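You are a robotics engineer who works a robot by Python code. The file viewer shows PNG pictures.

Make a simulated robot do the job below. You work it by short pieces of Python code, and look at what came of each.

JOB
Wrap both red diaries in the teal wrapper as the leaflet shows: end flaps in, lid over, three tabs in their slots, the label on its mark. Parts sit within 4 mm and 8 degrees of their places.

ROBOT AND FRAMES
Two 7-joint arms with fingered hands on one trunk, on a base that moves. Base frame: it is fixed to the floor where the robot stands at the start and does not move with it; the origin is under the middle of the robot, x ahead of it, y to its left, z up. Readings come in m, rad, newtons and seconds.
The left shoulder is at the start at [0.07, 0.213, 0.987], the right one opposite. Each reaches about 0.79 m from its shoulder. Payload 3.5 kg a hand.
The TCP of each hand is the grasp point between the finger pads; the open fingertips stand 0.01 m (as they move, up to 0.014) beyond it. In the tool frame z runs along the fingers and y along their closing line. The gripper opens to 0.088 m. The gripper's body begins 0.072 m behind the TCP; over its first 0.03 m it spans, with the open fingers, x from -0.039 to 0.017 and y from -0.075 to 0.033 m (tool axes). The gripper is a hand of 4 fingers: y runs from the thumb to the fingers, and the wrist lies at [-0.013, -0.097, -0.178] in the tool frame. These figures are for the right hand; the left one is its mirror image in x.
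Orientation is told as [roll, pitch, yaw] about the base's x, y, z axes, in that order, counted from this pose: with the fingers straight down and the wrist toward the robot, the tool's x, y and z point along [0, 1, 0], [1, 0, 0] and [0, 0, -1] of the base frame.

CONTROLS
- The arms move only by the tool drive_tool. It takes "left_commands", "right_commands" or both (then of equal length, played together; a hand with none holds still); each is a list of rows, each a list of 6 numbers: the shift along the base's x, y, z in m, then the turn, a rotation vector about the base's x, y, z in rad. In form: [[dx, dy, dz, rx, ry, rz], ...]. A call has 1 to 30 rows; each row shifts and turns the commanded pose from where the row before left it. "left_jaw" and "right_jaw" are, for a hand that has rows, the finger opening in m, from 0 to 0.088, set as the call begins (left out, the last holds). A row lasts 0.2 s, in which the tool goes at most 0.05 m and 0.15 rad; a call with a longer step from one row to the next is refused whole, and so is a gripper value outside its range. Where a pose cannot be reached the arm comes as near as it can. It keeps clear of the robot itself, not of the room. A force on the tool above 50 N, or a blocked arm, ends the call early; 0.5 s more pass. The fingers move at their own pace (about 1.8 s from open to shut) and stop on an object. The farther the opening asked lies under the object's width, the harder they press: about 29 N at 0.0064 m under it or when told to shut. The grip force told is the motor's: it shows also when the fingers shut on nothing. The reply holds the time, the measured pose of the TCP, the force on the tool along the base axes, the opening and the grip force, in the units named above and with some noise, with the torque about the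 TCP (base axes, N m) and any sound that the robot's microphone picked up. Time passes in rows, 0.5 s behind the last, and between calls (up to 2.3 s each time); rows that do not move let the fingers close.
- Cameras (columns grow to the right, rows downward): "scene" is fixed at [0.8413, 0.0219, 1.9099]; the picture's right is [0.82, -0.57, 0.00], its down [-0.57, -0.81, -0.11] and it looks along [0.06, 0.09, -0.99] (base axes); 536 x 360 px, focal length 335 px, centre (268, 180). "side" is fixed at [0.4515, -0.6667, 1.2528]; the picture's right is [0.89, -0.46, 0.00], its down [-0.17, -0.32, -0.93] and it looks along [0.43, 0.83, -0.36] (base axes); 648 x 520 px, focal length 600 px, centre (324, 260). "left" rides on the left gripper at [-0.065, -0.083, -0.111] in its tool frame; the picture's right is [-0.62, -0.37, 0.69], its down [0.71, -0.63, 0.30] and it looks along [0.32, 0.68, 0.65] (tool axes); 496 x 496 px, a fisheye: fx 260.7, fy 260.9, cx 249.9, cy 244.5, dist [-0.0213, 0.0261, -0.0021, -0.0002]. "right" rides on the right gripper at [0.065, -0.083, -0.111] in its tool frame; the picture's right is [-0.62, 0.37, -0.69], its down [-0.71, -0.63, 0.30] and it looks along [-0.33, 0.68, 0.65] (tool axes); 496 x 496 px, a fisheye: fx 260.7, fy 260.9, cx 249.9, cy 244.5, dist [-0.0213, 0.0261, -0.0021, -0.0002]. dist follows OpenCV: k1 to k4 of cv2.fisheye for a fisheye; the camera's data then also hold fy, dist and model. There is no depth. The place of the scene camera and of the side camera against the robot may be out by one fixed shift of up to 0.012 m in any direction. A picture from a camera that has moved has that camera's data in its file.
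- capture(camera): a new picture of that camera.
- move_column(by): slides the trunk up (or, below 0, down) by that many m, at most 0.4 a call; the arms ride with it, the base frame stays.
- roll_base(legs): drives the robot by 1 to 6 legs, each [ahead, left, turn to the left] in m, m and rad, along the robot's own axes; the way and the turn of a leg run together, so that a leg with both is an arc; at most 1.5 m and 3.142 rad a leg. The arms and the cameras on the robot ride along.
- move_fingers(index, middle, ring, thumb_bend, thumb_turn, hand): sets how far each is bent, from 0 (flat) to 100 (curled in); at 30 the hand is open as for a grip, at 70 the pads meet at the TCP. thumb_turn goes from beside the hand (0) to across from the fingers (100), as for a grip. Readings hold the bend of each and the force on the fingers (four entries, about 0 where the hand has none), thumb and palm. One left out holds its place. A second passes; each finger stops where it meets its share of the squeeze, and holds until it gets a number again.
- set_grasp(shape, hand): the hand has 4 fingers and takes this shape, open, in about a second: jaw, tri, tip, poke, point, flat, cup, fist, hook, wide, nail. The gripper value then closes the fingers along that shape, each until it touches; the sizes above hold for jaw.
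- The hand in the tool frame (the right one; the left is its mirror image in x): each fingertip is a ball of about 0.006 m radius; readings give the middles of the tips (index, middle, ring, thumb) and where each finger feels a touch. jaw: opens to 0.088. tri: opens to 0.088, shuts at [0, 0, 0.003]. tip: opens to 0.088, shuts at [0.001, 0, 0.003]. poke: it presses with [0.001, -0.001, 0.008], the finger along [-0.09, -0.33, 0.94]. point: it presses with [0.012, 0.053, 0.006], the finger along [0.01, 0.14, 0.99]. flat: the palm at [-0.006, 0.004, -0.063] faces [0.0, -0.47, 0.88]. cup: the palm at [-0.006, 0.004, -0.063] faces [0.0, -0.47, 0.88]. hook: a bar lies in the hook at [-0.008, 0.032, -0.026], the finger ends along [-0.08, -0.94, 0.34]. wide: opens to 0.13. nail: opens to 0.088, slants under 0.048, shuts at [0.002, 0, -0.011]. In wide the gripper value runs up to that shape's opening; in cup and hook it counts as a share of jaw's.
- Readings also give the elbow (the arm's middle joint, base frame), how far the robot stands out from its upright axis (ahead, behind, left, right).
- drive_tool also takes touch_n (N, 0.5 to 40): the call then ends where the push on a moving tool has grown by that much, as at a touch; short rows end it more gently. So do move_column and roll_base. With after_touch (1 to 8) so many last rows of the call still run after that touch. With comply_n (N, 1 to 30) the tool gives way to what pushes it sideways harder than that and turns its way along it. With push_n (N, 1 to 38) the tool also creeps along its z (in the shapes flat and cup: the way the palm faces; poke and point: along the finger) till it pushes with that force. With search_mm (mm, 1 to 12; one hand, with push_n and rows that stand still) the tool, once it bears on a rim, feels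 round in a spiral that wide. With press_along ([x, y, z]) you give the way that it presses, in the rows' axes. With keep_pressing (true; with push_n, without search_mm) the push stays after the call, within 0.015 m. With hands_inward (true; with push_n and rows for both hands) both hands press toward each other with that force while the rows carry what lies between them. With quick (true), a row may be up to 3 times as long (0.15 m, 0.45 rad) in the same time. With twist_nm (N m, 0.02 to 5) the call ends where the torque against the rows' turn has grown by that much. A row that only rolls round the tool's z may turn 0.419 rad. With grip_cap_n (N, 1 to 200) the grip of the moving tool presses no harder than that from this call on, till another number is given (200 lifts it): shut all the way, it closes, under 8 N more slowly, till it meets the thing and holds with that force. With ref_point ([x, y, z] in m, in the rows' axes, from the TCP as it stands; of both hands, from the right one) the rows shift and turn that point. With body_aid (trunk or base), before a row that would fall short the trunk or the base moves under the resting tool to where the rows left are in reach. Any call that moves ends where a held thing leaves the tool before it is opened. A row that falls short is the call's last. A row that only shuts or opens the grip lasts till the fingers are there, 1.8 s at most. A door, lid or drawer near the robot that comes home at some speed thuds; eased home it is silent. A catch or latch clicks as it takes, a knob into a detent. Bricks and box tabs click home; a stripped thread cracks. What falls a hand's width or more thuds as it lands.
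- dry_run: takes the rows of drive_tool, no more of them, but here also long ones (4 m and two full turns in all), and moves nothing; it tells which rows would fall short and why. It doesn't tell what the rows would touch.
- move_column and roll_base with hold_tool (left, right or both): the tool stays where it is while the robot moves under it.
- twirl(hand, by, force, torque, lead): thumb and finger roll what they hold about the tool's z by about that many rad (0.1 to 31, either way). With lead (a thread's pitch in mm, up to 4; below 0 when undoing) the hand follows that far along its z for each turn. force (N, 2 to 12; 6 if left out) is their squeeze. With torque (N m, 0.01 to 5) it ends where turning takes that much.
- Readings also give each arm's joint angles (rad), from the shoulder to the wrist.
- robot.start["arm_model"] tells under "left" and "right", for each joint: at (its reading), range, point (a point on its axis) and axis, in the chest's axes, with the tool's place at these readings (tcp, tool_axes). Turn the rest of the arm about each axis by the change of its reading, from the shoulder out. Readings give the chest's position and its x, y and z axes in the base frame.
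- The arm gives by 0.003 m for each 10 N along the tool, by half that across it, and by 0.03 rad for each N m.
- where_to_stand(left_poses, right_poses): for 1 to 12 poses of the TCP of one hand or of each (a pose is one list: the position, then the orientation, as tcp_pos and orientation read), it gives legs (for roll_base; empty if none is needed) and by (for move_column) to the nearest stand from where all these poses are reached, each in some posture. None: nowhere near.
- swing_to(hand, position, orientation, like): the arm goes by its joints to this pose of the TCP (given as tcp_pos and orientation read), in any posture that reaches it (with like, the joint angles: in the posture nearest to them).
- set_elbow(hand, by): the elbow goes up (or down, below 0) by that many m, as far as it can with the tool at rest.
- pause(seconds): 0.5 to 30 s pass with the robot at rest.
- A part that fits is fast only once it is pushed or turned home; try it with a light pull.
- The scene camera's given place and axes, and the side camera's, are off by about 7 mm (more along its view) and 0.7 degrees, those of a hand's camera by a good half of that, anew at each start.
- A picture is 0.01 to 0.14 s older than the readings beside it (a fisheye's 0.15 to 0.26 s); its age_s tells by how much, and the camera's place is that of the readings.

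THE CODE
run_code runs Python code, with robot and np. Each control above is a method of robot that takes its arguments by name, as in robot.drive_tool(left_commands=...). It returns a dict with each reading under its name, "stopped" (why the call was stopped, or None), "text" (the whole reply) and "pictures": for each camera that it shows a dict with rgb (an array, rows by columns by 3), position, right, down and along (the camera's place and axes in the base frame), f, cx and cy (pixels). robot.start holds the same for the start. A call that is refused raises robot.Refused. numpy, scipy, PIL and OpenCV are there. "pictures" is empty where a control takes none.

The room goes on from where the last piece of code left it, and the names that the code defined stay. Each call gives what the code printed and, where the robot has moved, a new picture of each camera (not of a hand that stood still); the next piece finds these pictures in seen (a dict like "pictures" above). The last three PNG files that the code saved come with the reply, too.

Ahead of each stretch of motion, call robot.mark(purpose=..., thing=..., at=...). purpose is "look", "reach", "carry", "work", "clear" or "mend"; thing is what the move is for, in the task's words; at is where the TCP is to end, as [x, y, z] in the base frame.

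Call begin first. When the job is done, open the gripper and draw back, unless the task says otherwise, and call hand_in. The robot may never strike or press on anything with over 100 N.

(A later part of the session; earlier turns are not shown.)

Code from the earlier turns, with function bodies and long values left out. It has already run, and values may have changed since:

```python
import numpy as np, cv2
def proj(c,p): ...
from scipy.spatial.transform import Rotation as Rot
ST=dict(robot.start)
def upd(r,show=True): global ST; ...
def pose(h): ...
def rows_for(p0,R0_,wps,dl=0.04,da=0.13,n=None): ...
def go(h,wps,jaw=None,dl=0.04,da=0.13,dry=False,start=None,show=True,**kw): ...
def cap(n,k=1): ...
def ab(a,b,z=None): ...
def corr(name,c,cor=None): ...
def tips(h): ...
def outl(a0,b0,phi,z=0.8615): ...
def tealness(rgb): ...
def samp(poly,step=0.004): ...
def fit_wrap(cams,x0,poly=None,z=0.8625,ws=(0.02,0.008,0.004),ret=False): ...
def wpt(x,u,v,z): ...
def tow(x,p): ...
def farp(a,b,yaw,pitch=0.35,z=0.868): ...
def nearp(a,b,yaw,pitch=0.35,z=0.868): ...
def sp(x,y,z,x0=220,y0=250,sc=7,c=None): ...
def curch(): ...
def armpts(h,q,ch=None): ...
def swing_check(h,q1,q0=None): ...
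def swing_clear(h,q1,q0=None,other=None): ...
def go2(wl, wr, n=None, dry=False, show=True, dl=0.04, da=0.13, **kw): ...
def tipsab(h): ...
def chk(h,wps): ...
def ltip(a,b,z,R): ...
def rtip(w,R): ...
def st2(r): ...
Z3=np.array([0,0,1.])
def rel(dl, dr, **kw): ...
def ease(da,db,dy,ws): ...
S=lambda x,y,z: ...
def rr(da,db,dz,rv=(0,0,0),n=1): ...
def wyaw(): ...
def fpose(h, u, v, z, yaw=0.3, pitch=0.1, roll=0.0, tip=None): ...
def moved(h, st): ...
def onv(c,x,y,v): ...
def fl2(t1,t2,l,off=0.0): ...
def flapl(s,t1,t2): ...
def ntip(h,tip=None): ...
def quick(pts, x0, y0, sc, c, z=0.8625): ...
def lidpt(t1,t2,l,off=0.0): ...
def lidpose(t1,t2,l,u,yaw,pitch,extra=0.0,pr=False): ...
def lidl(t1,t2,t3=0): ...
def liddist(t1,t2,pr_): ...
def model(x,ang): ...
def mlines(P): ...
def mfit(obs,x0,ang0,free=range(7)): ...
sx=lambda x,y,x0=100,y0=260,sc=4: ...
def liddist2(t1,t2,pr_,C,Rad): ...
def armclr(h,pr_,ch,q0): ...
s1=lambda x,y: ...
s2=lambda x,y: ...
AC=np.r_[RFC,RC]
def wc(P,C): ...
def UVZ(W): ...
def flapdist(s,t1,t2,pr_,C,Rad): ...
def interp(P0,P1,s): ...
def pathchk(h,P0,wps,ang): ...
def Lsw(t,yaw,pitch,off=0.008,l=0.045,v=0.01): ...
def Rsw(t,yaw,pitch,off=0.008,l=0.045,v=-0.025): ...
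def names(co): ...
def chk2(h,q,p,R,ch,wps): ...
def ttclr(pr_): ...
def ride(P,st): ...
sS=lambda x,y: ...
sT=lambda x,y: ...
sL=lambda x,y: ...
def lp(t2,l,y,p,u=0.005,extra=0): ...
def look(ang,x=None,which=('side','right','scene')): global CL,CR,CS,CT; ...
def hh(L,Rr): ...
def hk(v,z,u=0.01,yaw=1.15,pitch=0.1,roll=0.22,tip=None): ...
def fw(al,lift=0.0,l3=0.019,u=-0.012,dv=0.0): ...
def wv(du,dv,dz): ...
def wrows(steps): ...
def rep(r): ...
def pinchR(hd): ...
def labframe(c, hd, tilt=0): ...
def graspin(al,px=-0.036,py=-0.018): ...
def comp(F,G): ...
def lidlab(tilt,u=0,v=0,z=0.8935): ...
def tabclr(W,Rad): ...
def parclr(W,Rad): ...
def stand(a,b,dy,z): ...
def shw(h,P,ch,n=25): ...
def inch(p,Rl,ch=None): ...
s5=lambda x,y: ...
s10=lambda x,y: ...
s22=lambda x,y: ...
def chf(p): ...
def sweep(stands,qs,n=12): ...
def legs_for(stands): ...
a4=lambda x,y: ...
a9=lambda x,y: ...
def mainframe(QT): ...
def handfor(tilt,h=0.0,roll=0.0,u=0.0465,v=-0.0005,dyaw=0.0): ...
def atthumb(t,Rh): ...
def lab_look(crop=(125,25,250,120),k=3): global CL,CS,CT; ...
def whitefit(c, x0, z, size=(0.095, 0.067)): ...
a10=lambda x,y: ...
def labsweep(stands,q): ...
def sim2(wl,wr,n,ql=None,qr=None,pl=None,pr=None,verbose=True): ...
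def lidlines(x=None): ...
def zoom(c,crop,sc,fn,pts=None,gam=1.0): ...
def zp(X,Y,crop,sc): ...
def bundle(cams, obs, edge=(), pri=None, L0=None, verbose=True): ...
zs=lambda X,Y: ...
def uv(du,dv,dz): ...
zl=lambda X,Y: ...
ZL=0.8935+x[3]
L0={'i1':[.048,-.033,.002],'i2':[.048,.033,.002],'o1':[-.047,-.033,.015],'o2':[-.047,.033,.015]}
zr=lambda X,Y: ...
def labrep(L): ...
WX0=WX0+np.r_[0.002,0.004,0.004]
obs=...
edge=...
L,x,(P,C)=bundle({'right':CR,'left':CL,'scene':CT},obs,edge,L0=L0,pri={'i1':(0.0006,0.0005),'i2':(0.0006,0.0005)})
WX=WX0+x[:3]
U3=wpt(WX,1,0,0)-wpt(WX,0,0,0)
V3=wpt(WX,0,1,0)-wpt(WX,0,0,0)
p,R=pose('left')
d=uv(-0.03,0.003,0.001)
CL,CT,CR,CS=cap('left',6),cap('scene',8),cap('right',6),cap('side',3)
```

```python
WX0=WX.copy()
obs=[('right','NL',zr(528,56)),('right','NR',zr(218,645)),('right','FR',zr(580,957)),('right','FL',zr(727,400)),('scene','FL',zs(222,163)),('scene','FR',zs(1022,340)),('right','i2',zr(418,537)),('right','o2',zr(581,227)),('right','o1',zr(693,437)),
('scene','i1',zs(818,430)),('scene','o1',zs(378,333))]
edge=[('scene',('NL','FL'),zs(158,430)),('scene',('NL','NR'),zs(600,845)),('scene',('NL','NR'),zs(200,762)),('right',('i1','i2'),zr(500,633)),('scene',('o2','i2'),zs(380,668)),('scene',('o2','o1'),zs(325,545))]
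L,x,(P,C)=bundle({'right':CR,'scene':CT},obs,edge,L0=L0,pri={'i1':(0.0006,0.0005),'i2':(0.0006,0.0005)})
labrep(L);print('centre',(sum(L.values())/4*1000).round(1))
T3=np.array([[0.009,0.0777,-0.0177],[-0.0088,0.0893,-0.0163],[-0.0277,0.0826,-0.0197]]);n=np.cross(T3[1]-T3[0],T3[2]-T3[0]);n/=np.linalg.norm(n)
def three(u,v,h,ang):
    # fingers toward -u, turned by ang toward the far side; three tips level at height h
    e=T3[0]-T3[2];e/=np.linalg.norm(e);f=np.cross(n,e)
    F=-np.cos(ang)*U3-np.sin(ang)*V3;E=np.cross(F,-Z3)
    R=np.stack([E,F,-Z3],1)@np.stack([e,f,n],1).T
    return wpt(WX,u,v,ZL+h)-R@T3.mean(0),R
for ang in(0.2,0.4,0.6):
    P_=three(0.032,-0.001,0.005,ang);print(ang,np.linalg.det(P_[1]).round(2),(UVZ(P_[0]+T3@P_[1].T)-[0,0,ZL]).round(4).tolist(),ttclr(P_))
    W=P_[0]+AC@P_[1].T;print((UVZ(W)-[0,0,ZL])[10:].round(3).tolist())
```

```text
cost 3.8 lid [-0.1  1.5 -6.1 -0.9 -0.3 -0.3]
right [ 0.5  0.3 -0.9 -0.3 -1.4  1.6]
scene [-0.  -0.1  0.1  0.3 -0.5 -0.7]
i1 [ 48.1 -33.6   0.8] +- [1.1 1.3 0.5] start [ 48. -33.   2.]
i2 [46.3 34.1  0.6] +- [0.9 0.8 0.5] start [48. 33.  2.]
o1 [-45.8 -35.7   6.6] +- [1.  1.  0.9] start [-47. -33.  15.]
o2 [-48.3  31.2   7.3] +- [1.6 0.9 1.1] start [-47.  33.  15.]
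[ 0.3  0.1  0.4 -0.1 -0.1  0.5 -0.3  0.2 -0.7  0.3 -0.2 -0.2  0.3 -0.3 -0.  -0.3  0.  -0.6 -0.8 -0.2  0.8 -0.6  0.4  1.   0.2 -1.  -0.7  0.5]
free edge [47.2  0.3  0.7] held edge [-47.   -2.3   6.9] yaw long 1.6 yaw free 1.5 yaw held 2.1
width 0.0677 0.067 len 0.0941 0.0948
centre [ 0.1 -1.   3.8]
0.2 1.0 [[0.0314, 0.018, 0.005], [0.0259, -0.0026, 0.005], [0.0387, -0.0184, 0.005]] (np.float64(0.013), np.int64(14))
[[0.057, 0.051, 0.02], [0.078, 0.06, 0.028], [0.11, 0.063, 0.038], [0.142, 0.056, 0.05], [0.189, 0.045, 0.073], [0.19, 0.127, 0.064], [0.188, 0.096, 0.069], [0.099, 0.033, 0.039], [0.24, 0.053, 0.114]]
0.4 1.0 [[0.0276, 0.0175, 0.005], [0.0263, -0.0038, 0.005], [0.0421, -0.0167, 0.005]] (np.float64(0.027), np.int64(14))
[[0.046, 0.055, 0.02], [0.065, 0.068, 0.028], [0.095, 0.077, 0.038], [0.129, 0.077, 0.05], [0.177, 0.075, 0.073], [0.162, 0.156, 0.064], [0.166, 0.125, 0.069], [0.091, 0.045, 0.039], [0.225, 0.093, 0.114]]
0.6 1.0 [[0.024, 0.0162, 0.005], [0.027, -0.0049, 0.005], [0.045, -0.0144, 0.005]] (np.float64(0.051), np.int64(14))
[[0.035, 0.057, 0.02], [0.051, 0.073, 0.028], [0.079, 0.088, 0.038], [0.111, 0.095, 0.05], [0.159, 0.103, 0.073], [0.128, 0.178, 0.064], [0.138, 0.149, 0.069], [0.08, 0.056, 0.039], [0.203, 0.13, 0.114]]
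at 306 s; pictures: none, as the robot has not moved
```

```python
def interp_tip(P0,P1,s,t,lift=0.0):
    _,R=interp(P0,P1,s);c=(P0[0]+P0[1]@t)*(1-s)+(P1[0]+P1[1]@t)*s+lift*Z3
    return c-R@t,R
pl,Rl=pose('left');PR=pose('right');tm=T3.mean(0)
LREST=(ab(-0.075,0.10,1.005),Rl)
R1=three(0.031,-0.001,0.012,0.4)
Rup=(PR[0]+0.008*Z3,PR[1])
wr=[Rup]+[interp_tip(Rup,R1,s,tm,0.002*np.sin(np.pi*s)) for s in(0.17,0.34,0.5,0.67,0.84,1.0)]
Lm=(pl+uv(-0.02,0.02,0.03),Rl)
wl=[interp((pl,Rl),Lm,0.4),Lm]+[interp(Lm,LREST,s) for s in(0.22,0.46,0.7,0.9,1.0)]
Q=sim2(wl,wr,[1]*7)
for w in wr: print((UVZ(w[0]+T3@w[1].T)[:,2]-ZL).round(4),end=' ')
Q=sim2([None]*3,[three(u,-0.001,0.005,0.4) for u in(0.031,-0.002,-0.034)],[2]*3,ql=Q['left'],qr=Q['right'],pl=LREST,pr=R1)
go2(wl,wr,n=[1]*7,dry=True)
print([np.round(np.linalg.norm(b[0]-a[0]),3) for a,b in zip([PR]+wr[:-1],wr)],[np.round(np.linalg.norm(Rot.from_matrix(b[1]@a[1].T).as_rotvec()),3) for a,b in zip([PR]+wr[:-1],wr)])
```

```text
{'lerr': -0.0, 'lmarg': 0.737, 'ltab': 0.026, 'lpar': 0.007, 'lleaf': 0.087, 'rerr': -0.0, 'rmarg': 0.534, 'rtab': 0.034, 'rpar': 0.002, 'rleaf': 0.288, 'tt': 0.069, 'hh': 0.099} [ 0.9   0.8   1.74  1.78 -0.41 -0.31 -2.1 ] [ 2.41  0.13  0.01  1.79 -0.31 -0.34 -1.42]
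{'lerr': -0.0, 'lmarg': 0.64, 'ltab': 0.048, 'lpar': 0.025, 'lleaf': 0.087, 'rerr': -0.0, 'rmarg': 0.592, 'rtab': 0.035, 'rpar': 0.002, 'rleaf': 0.287, 'tt': 0.066, 'hh': 0.113} [ 0.91  0.87  1.75  1.87 -0.41 -0.28 -2.09] [ 2.37  0.2   0.02  1.77 -0.35 -0.35 -1.4 ]
{'lerr': -0.0, 'lmarg': 0.533, 'ltab': 0.064, 'lpar': 0.031, 'lleaf': 0.093, 'rerr': -0.0, 'rmarg': 0.632, 'rtab': 0.035, 'rpar': 0.003, 'rleaf': 0.285, 'tt': 0.063, 'hh': 0.132} [ 0.89  0.96  1.74  1.98 -0.42 -0.26 -2.1 ] [ 2.34  0.28  0.03  1.76 -0.39 -0.36 -1.38]
{'lerr': -0.0, 'lmarg': 0.424, 'ltab': 0.071, 'lpar': 0.038, 'lleaf': 0.101, 'rerr': -0.0, 'rmarg': 0.674, 'rtab': 0.035, 'rpar': 0.003, 'rleaf': 0.284, 'tt': 0.06, 'hh': 0.154} [ 0.86  1.05  1.74  2.09 -0.44 -0.26 -2.11] [ 2.29  0.34  0.04  1.74 -0.43 -0.37 -1.36]
{'lerr': -0.0, 'lmarg': 0.322, 'ltab': 0.078, 'lpar': 0.045, 'lleaf': 0.115, 'rerr': -0.0, 'rmarg': 0.725, 'rtab': 0.035, 'rpar': 0.002, 'rleaf': 0.282, 'tt': 0.056, 'hh': 0.179} [ 0.83  1.15  1.73  2.19 -0.47 -0.26 -2.13] [ 2.24  0.4   0.07  1.72 -0.48 -0.38 -1.34]
{'lerr': -0.0, 'lmarg': 0.243, 'ltab': 0.083, 'lpar': 0.052, 'lleaf': 0.129, 'rerr': -0.0, 'rmarg': 0.783, 'rtab': 0.034, 'rpar': 0.001, 'rleaf': 0.281, 'tt': 0.044, 'hh': 0.2} [ 0.81  1.24  1.72  2.27 -0.49 -0.27 -2.14] [ 2.18  0.47  0.09  1.7  -0.52 -0.38 -1.31]
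{'lerr': -0.0, 'lmarg': 0.205, 'ltab': 0.086, 'lpar': 0.057, 'lleaf': 0.136, 'rerr': -0.0, 'rmarg': 0.828, 'rtab': 0.033, 'rpar': 0.0, 'rleaf': 0.279, 'tt': 0.033, 'hh': 0.211} [ 0.79  1.28  1.72  2.31 -0.51 -0.28 -2.15] [ 2.12  0.52  0.13  1.69 -0.57 -0.39 -1.29]
[0.0132 0.0136 0.0229] [0.0138 0.0143 0.0223] [0.0143 0.0148 0.0213] [0.0143 0.0148 0.0198] [0.0138 0.0142 0.0176] [0.013  0.0132 0.0149] [0.012 0.012 0.012] {'lerr': -0.0, 'lmarg': 0.205, 'ltab': 0.086, 'lpar': 0.057, 'lleaf': 0.136, 'rerr': -0.0, 'rmarg': 0.833, 'rtab': 0.026, 'rpar': -0.007, 'rleaf': 0.278, 'tt': 0.027, 'hh': 0.212} [ 0.79  1.28  1.72  2.31 -0.51 -0.28 -2.15] [ 2.1   0.52  0.13  1.68 -0.57 -0.38 -1.3 ]
{'lerr': -0.0, 'lmarg': 0.205, 'ltab': 0.086, 'lpar': 0.057, 'lleaf': 0.136, 'rerr': -0.0, 'rmarg': 0.793, 'rtab': 0.026, 'rpar': -0.007, 'rleaf': 0.246, 'tt': 0.034, 'hh': 0.187} [ 0.79  1.28  1.72  2.31 -0.51 -0.28 -2.15] [ 2.1   0.46  0.17  1.72 -0.55 -0.3  -1.27]
{'lerr': -0.0, 'lmarg': 0.205, 'ltab': 0.086, 'lpar': 0.057, 'lleaf': 0.136, 'rerr': -0.0, 'rmarg': 0.762, 'rtab': 0.026, 'rpar': -0.007, 'rleaf': 0.216, 'tt': 0.05, 'hh': 0.163} [ 0.79  1.28  1.72  2.31 -0.51 -0.28 -2.15] [ 2.09  0.4   0.22  1.75 -0.52 -0.23 -1.24]
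7 every row is in reach
left fingertips at the last pose, as now bent (base frame): [[0.531, -0.14, 1.038], [0.485, -0.109, 1.014], [0.483, -0.093, 1.016], [0.506, -0.124, 0.965]]
right fingertips at the last pose, as now bent (base frame): [[0.712, -0.19, 0.901], [0.728, -0.177, 0.899], [0.749, -0.18, 0.899], [0.698, -0.231, 0.915]]
[np.float64(0.008), np.float64(0.008), np.float64(0.008), np.float64(0.008), np.float64(0.009), np.float64(0.01), np.float64(0.009)] [np.float64(0.0), np.float64(0.106), np.float64(0.106), np.float64(0.099), np.float64(0.106), np.float64(0.106), np.float64(0.099)]
at 306 s; pictures: scene, side
```

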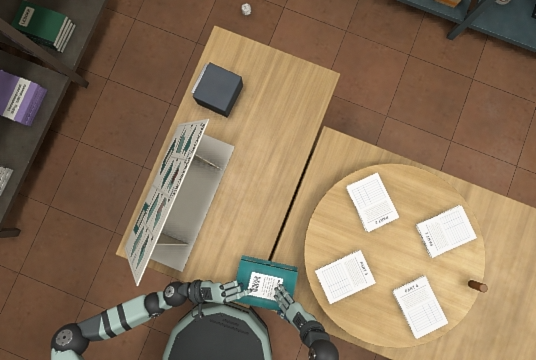

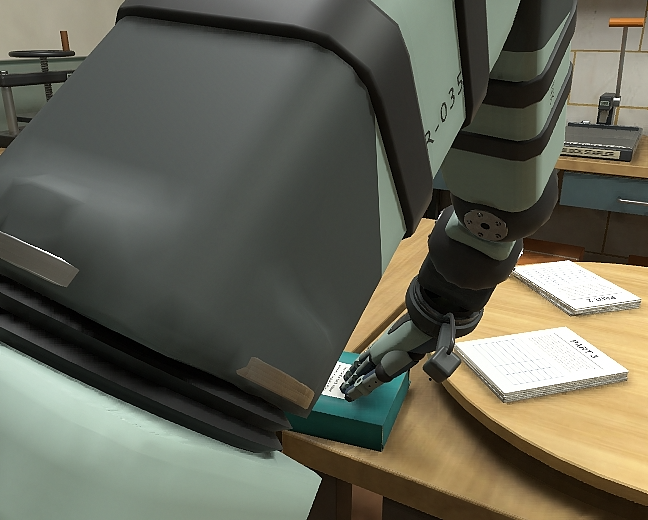

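```python
L_=[];R_=[];a=(pl,Rl);b=PR
for w,w2 in zip(wl,wr):
    L_+=rows_for(a[0],a[1],[(w[0],w[1],1)]);R_+=rows_for(b[0],b[1],[(w2[0],w2[1],1)]);a,b=w,w2
R_[0][2]+=0.003
robot.mark(purpose='work',thing='label',at=[float(v) for v in three(0.031,-0.001,0.005,0.4)[0]])
r=upd(robot.drive_tool(left_commands=L_,right_commands=R_))
print((UVZ(np.array(tips('right')))-[0,0,ZL]).round(4))
if not r['stopped']:
    r=upd(robot.drive_tool(right_commands=[[0,0,-0.004,0,0,0]]+[[0]*6]*6,push_n=9,press_along=[0,0,-1]))
    print((UVZ(np.array(tips('right')))-[0,0,ZL]).round(4),ST['right_mean force'],ST['right_touch'])
CL,CT,CR,CS=cap('left',3),cap('scene',4),cap('right',3),cap('side',2)
zoom(CT,(225,248,305,320),14,'/tmp/a_scene.png')
```

```text
t 307.7 stopped: None
  L [ 0.5175 -0.131   1.0044] [ 0.19  -1.204 -0.607] F [1.0, 0.6, 0.9] w 0.0686 g 0.0 ff [0.0, 0.0, 0.0, 0.0, 0.0, 0.0]
  R [ 0.7352 -0.2588  0.8654] [ 0.093 -0.235  1.779] F [-0.1, -0.8, 0.2] w 0.0001 g 0.0 ff [0.0, 0.1, 0.0, 0.1, 0.0, 0.0]
   ["left joints allow a turn about the tool's z of: [1.222, -0.524]", "right joints allow a turn about the tool's z of: [5.061, -2.443]"]
[[ 0.023   0.0168  0.0155]
 [ 0.0258 -0.0021  0.0063]
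 [ 0.0398 -0.0163  0.0103]
 [ 0.0445  0.0555  0.0266]]
t 309.6 stopped: None
  L [ 0.5167 -0.1319  1.0035] [ 0.193 -1.204 -0.61 ] F [-0.3, 0.2, 0.1] w 0.0686 g 0.0 ff [0.0, 0.0, 0.1, 0.0, 0.0, 0.0]
  R [ 0.7366 -0.2591  0.8545] [ 0.085 -0.257  1.782] F [0.4, -2.3, 5.3] w 0.0001 g 0.0 ff [0.0, 1.3, 4.0, 0.0, 0.1, 0.0]
   ["right joints allow a turn about the tool's z of: [5.061, -2.443]"]
[[ 0.0247  0.0168  0.0062]
 [ 0.0249 -0.0044  0.004 ]
 [ 0.0405 -0.0164  0.0048]
 [ 0.0465  0.0556  0.0163]] [0.37, -1.9, 5.32] [None, [-0.0094, 0.0909, -0.0159], [-0.0272, 0.0831, -0.0192], None]
at 310 s; pictures: scene, right, left, side, a_scene.png
```

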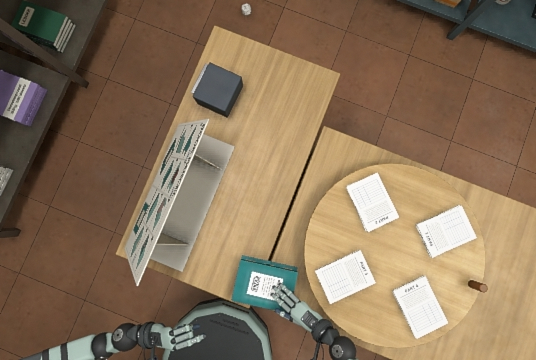

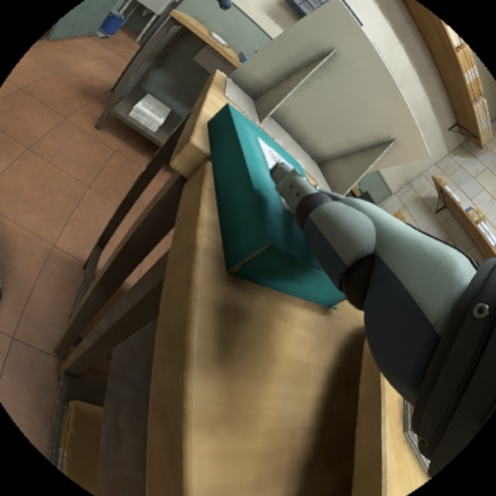

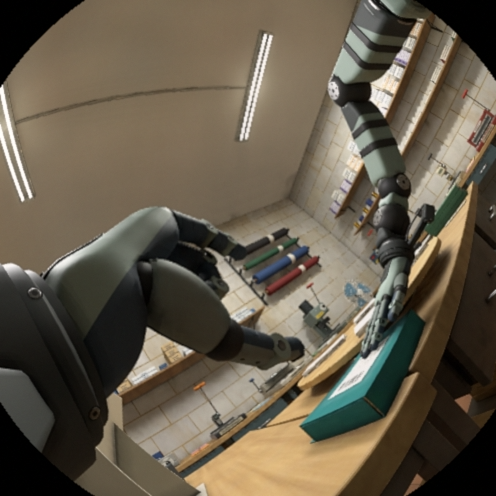

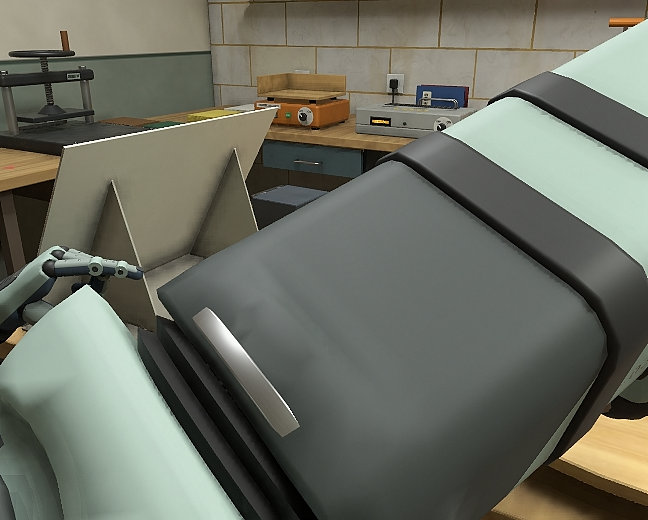

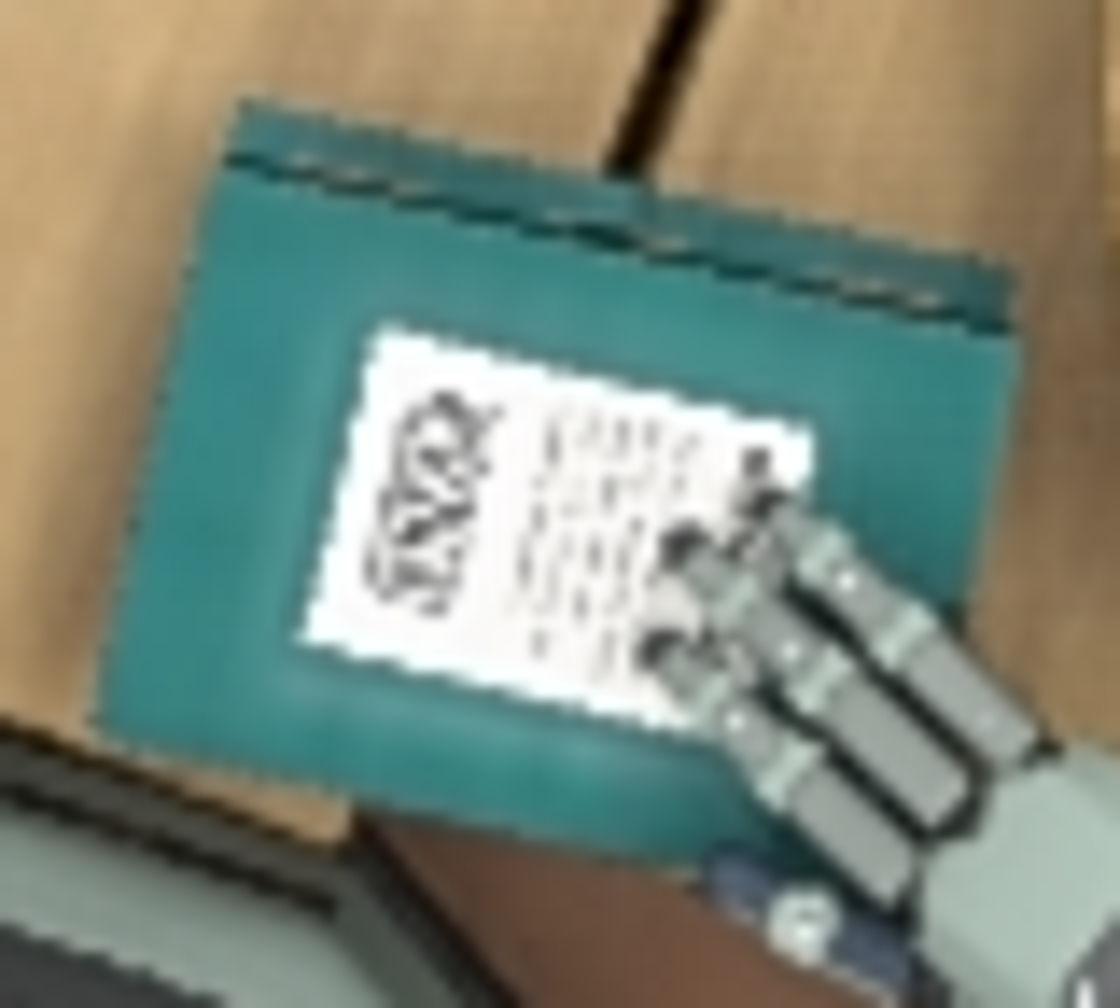

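```python
F_=-np.cos(0.4)*U3-np.sin(0.4)*V3
def three2(u,v,h):
    p_,R_=three(u,v,h,0.4);c=p_+R_@tm
    for sg in(1,-1):
        R2=Rot.from_rotvec(sg*0.05*F_).as_matrix()@R_
        if (R2@(T3[0]-T3[2]))[2]<0: return c-R2@tm,R2
for u in(-0.001,-0.033):
    PR=pose('right');T_=three2(u,0.0,0.014)
    robot.mark(purpose='work',thing='label',at=[float(v) for v in three2(u,0,0.005)[0]])
    up=(PR[0]+0.012*Z3,PR[1]);mid=interp(up,T_,0.5);mid=(mid[0]+0.003*Z3,mid[1])
    rows=rows_for(PR[0],PR[1],[(up[0],up[1],1),(mid[0],mid[1],1),(T_[0],T_[1],1)]);rows[0][2]+=0.003
    r=upd(robot.drive_tool(right_commands=rows),False)
    print((UVZ(np.array(tips('right')))-[0,0,ZL]).round(4).tolist())
    if r['stopped']: print(r['stopped']);break
    r=upd(robot.drive_tool(right_commands=[[0,0,-0.006,0,0,0]]+[[0]*6]*8,push_n=10,press_along=[0,0,-1]))
    print((UVZ(np.array(tips('right')))-[0,0,ZL]).round(4).tolist(),ST['right_mean force'],ST['right_touch'])
    if r['stopped']: break
CL,CT,CR,CS=cap('left',3),cap('scene',4),cap('right',3),cap('side',2)
zoom(CT,(225,248,305,320),14,'/tmp/a_scene.png')
zoom(CL,(290,290,440,450),7,'/tmp/a_left.png',gam=0.8)
```

```text
[[-0.0101, 0.018, 0.0169], [-0.0076, -0.0025, 0.0125], [0.0072, -0.0135, 0.0137], [0.0108, 0.0573, 0.0268]]
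t 313.0 stopped: None
  L [ 0.5147 -0.1303  1.0051] [ 0.194 -1.206 -0.607] F [0.4, -0.3, -0.6] w 0.0686 g 0.1 ff [0.1, 0.0, 0.1, 0.1, 0.0, 0.0]
  R [ 0.7144 -0.2331  0.8547] [ 0.029 -0.271  1.783] F [-1.1, -0.1, 10.4] w 0.0806 g 0.1 ff [1.7, 4.4, 3.9, 0.1, 0.0, 0.0]
   ["right joints allow a turn about the tool's z of: [4.712, -2.618]"]
[[-0.0089, 0.0174, 0.0052], [-0.0084, -0.004, 0.005], [0.0078, -0.0145, 0.0058], [0.0114, 0.0567, 0.0152]] [0.13, -0.88, 7.53] [[0.0104, 0.0783, -0.017], [-0.0086, 0.0898, -0.0159], [-0.0283, 0.0811, -0.0165], None]
[[-0.0383, 0.0198, 0.0135], [-0.0351, -0.0006, 0.0058], [-0.0208, -0.013, 0.0124], [-0.0184, 0.0589, 0.0253]]
t 316.4 stopped: None
  L [ 0.5162 -0.1334  1.0049] [ 0.193 -1.205 -0.611] F [-0.2, 0.4, 0.7] w 0.0686 g 0.1 ff [0.1, 0.0, 0.0, 0.0, 0.0, 0.0]
  R [ 0.6919 -0.2131  0.8562] [ 0.038 -0.255  1.78 ] F [0.6, -1.6, 11.1] w 0.0 g 0.0 ff [1.0, 5.6, 4.5, 0.0, 0.0, 0.0]
   ["right joints allow a turn about the tool's z of: [4.712, -2.618]"]
[[-0.0392, 0.0199, 0.0056], [-0.0393, -0.0017, 0.0052], [-0.023, -0.0131, 0.0063], [-0.019, 0.0591, 0.0165]] [0.59, -1.7, 6.85] [[0.0106, 0.0799, -0.0162], [-0.0089, 0.0904, -0.0131], [-0.027, 0.082, -0.0169], None]
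at 316 s; pictures: scene, right, side, a_scene.png, a_left.png
```

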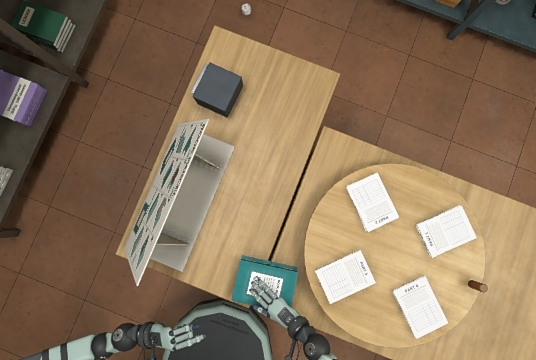

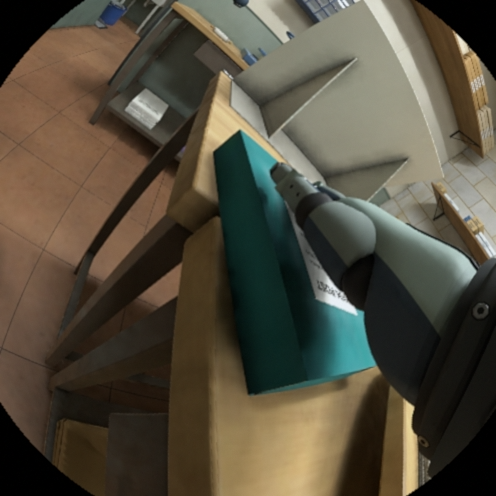

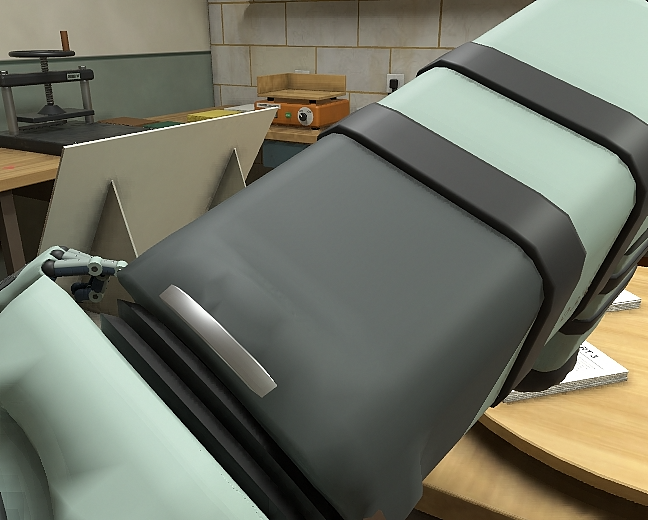

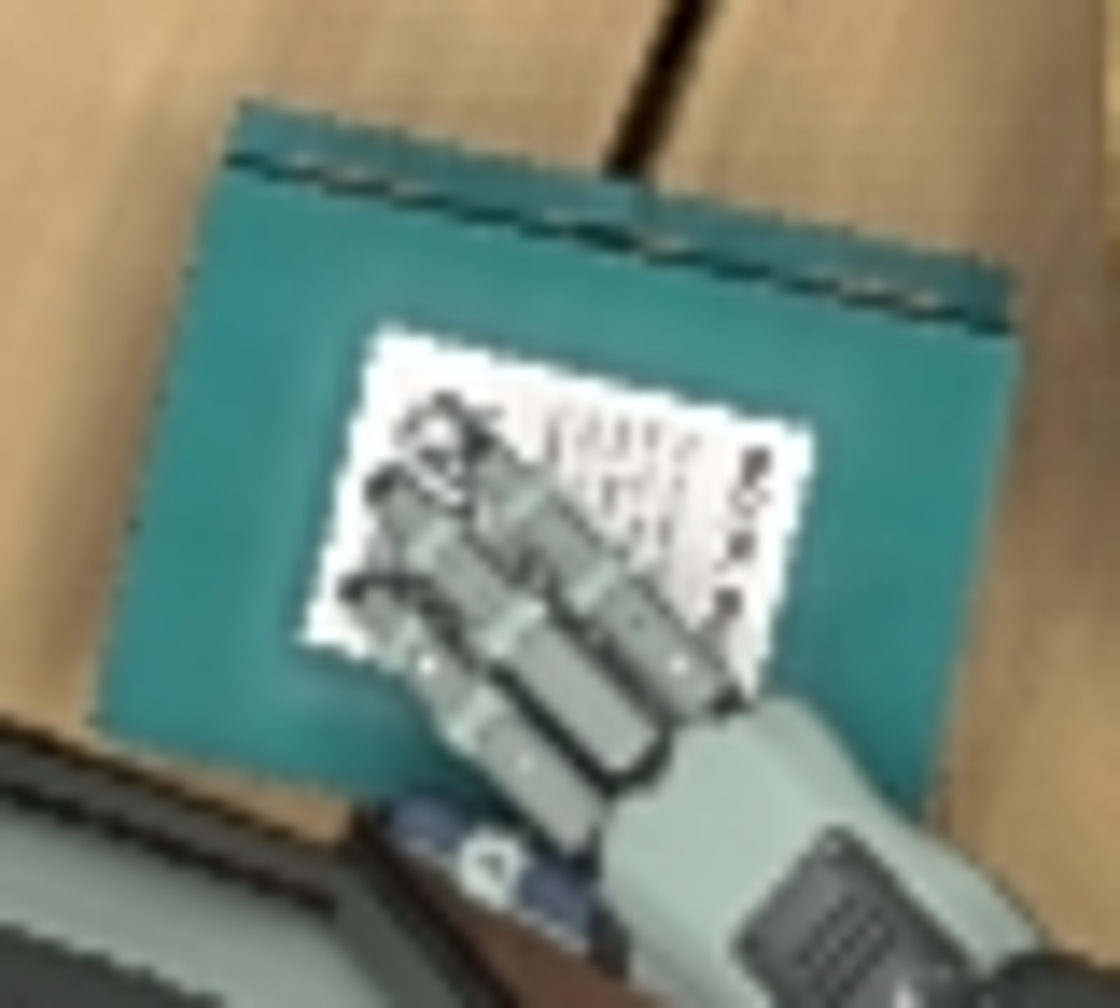

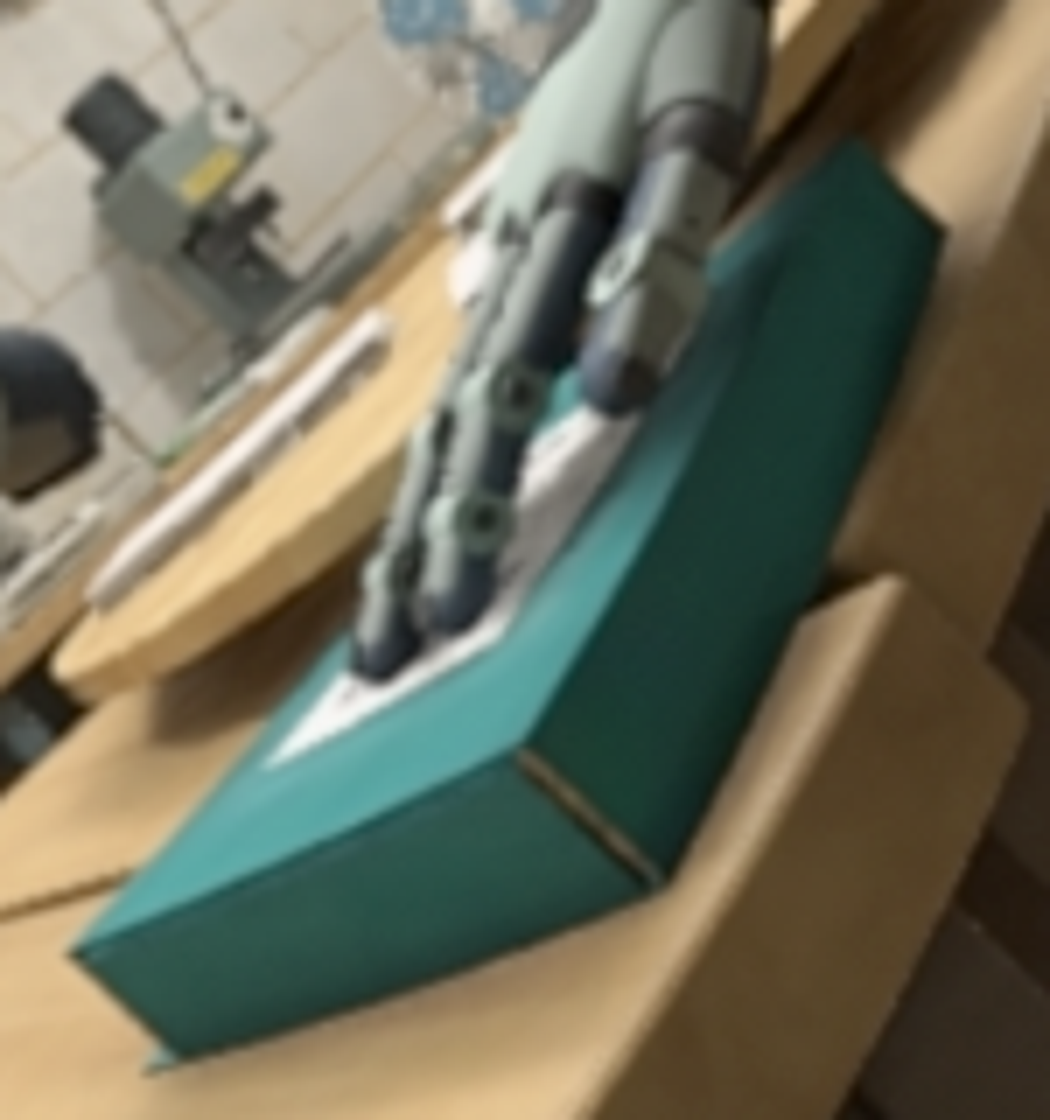

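```python
PR=pose('right');cR=corr('right',CR)
def camat(P_):
    T=P_[1]@PR[1].T;d=dict(cR);d['position']=P_[0]+T@(cR['position']-PR[0])
    for k in('right','down','along'): d[k]=T@cR[k]
    return d
LID=np.array([wpt(WX,u,v,ZL) for u,v in((-0.088,0.061),(0.088,0.061),(0.088,-0.061),(-0.088,-0.061))])
for a in [(0.11,0.07,1.0,1.25,0.25),(0.11,0.03,1.0,1.25,0.1),(0.10,0.05,1.0,1.1,0.0),(0.09,0.03,1.01,1.1,0.1),(0.08,0.06,1.01,1.0,0.0)]:
    P_=fpose('right',*a);print(a,proj(camat(P_),LID).round(0).tolist())
    up=(PR[0]+0.035*Z3,PR[1]);sim2([None,None],[up,P_],[1,5])
```

```text
(0.11, 0.07, 1.0, 1.25, 0.25) [[281.0, 125.0], [245.0, 220.0], [312.0, 264.0], [331.0, 172.0]]
{'lerr': -0.0, 'lmarg': 0.198, 'ltab': 0.086, 'lpar': 0.057, 'lleaf': 0.139, 'rerr': -0.0, 'rmarg': 0.686, 'rtab': 0.058, 'rpar': 0.026, 'rleaf': 0.225, 'tt': 0.083, 'hh': 0.151} [ 0.81  1.28  1.7   2.32 -0.51 -0.27 -2.15] [ 2.21  0.4   0.18  1.83 -0.52 -0.21 -1.24]
{'lerr': -0.0, 'lmarg': 0.198, 'ltab': 0.086, 'lpar': 0.057, 'lleaf': 0.139, 'rerr': -0.0, 'rmarg': 0.279, 'rtab': 0.074, 'rpar': 0.041, 'rleaf': 0.259, 'tt': 0.099, 'hh': 0.163} [ 0.81  1.28  1.7   2.32 -0.51 -0.27 -2.15] [ 2.69  0.28 -0.16  1.77 -0.34 -0.87 -1.37]
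(0.11, 0.03, 1.0, 1.25, 0.1) [[246.0, 121.0], [209.0, 211.0], [284.0, 261.0], [299.0, 169.0]]
{'lerr': -0.0, 'lmarg': 0.198, 'ltab': 0.086, 'lpar': 0.057, 'lleaf': 0.139, 'rerr': -0.0, 'rmarg': 0.686, 'rtab': 0.058, 'rpar': 0.026, 'rleaf': 0.225, 'tt': 0.083, 'hh': 0.151} [ 0.81  1.28  1.7   2.32 -0.51 -0.27 -2.15] [ 2.21  0.4   0.18  1.83 -0.52 -0.21 -1.24]
{'lerr': -0.0, 'lmarg': 0.198, 'ltab': 0.086, 'lpar': 0.057, 'lleaf': 0.139, 'rerr': -0.0, 'rmarg': 0.432, 'rtab': 0.073, 'rpar': 0.041, 'rleaf': 0.257, 'tt': 0.085, 'hh': 0.168} [ 0.81  1.28  1.7   2.32 -0.51 -0.27 -2.15] [ 2.54  0.4  -0.09  1.59 -0.44 -0.89 -1.32]
(0.1, 0.05, 1.0, 1.1, 0.0) [[229.0, 131.0], [214.0, 235.0], [287.0, 269.0], [284.0, 172.0]]
{'lerr': -0.0, 'lmarg': 0.198, 'ltab': 0.086, 'lpar': 0.057, 'lleaf': 0.139, 'rerr': -0.0, 'rmarg': 0.686, 'rtab': 0.058, 'rpar': 0.026, 'rleaf': 0.225, 'tt': 0.083, 'hh': 0.151} [ 0.81  1.28  1.7   2.32 -0.51 -0.27 -2.15] [ 2.21  0.4   0.18  1.83 -0.52 -0.21 -1.24]
{'lerr': -0.0, 'lmarg': 0.198, 'ltab': 0.086, 'lpar': 0.057, 'lleaf': 0.139, 'rerr': -0.0, 'rmarg': 0.306, 'rtab': 0.073, 'rpar': 0.041, 'rleaf': 0.257, 'tt': 0.093, 'hh': 0.163} [ 0.81  1.28  1.7   2.32 -0.51 -0.27 -2.15] [ 2.66  0.46 -0.15  1.84 -0.41 -0.68 -1.3 ]
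(0.09, 0.03, 1.01, 1.1, 0.1) [[223.0, 124.0], [197.0, 232.0], [277.0, 266.0], [283.0, 165.0]]
{'lerr': -0.0, 'lmarg': 0.198, 'ltab': 0.086, 'lpar': 0.057, 'lleaf': 0.139, 'rerr': -0.0, 'rmarg': 0.686, 'rtab': 0.058, 'rpar': 0.026, 'rleaf': 0.225, 'tt': 0.083, 'hh': 0.151} [ 0.81  1.28  1.7   2.32 -0.51 -0.27 -2.15] [ 2.21  0.4   0.18  1.83 -0.52 -0.21 -1.24]
{'lerr': -0.0, 'lmarg': 0.198, 'ltab': 0.086, 'lpar': 0.057, 'lleaf': 0.139, 'rerr': -0.0, 'rmarg': 0.323, 'rtab': 0.075, 'rpar': 0.043, 'rleaf': 0.254, 'tt': 0.097, 'hh': 0.163} [ 0.81  1.28  1.7   2.32 -0.51 -0.27 -2.15] [ 2.64  0.37 -0.07  1.75 -0.36 -0.75 -1.21]
(0.08, 0.06, 1.01, 1.0, 0.0) [[219.0, 141.0], [214.0, 258.0], [286.0, 278.0], [277.0, 176.0]]
{'lerr': -0.0, 'lmarg': 0.198, 'ltab': 0.086, 'lpar': 0.057, 'lleaf': 0.139, 'rerr': -0.0, 'rmarg': 0.686, 'rtab': 0.058, 'rpar': 0.026, 'rleaf': 0.225, 'tt': 0.083, 'hh': 0.151} [ 0.81  1.28  1.7   2.32 -0.51 -0.27 -2.15] [ 2.21  0.4   0.18  1.83 -0.52 -0.21 -1.24]
{'lerr': -0.0, 'lmarg': 0.198, 'ltab': 0.086, 'lpar': 0.057, 'lleaf': 0.139, 'rerr': -0.0, 'rmarg': 0.198, 'rtab': 0.075, 'rpar': 0.043, 'rleaf': 0.255, 'tt': 0.099, 'hh': 0.157} [ 0.81  1.28  1.7   2.32 -0.51 -0.27 -2.15] [ 2.77  0.43 -0.13  2.   -0.35 -0.56 -1.22]
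at 316 s; pictures: none, as the robot has not moved
```

```python
P_=fpose('right',0.105,0.035,1.015,1.2,0.03);up=(PR[0]+0.035*Z3,PR[1])
robot.mark(purpose='clear',thing='label',at=[float(v) for v in P_[0]])
r=go('right',[(up[0],up[1],2),(P_[0],P_[1],5)])
CL,CT,CR,CS=cap('left',6),cap('scene',10),cap('right',8),cap('side',2)
zoom(CT,(225,248,305,320),14,'/tmp/a_scene.png')
zoom(CL,(290,290,440,450),7,'/tmp/a_left.png',gam=0.8)
zoom(CR,(170,100,320,270),6,'/tmp/a_right.png',gam=0.9)
```

```text
t 319.0 stopped: None
  L [ 0.5167 -0.1317  1.0034] [ 0.19  -1.204 -0.608] F [0.0, 0.1, -0.1] w 0.0686 g 0.0 ff [0.0, 0.0, 0.1, 0.0, 0.0, 0.0]
  R [ 0.7771 -0.3475  0.9933] [0.013 0.065 1.933] F [0.3, 0.2, -0.4] w 0.0 g 0.1 ff [0.0, 0.0, 0.0, 0.1, 0.0, 0.0]
   ["right joints allow a turn about the tool's z of: [2.793, -2.443]"]
at 319 s; pictures: scene, right, side, a_scene.png, a_left.png, a_right.png
```

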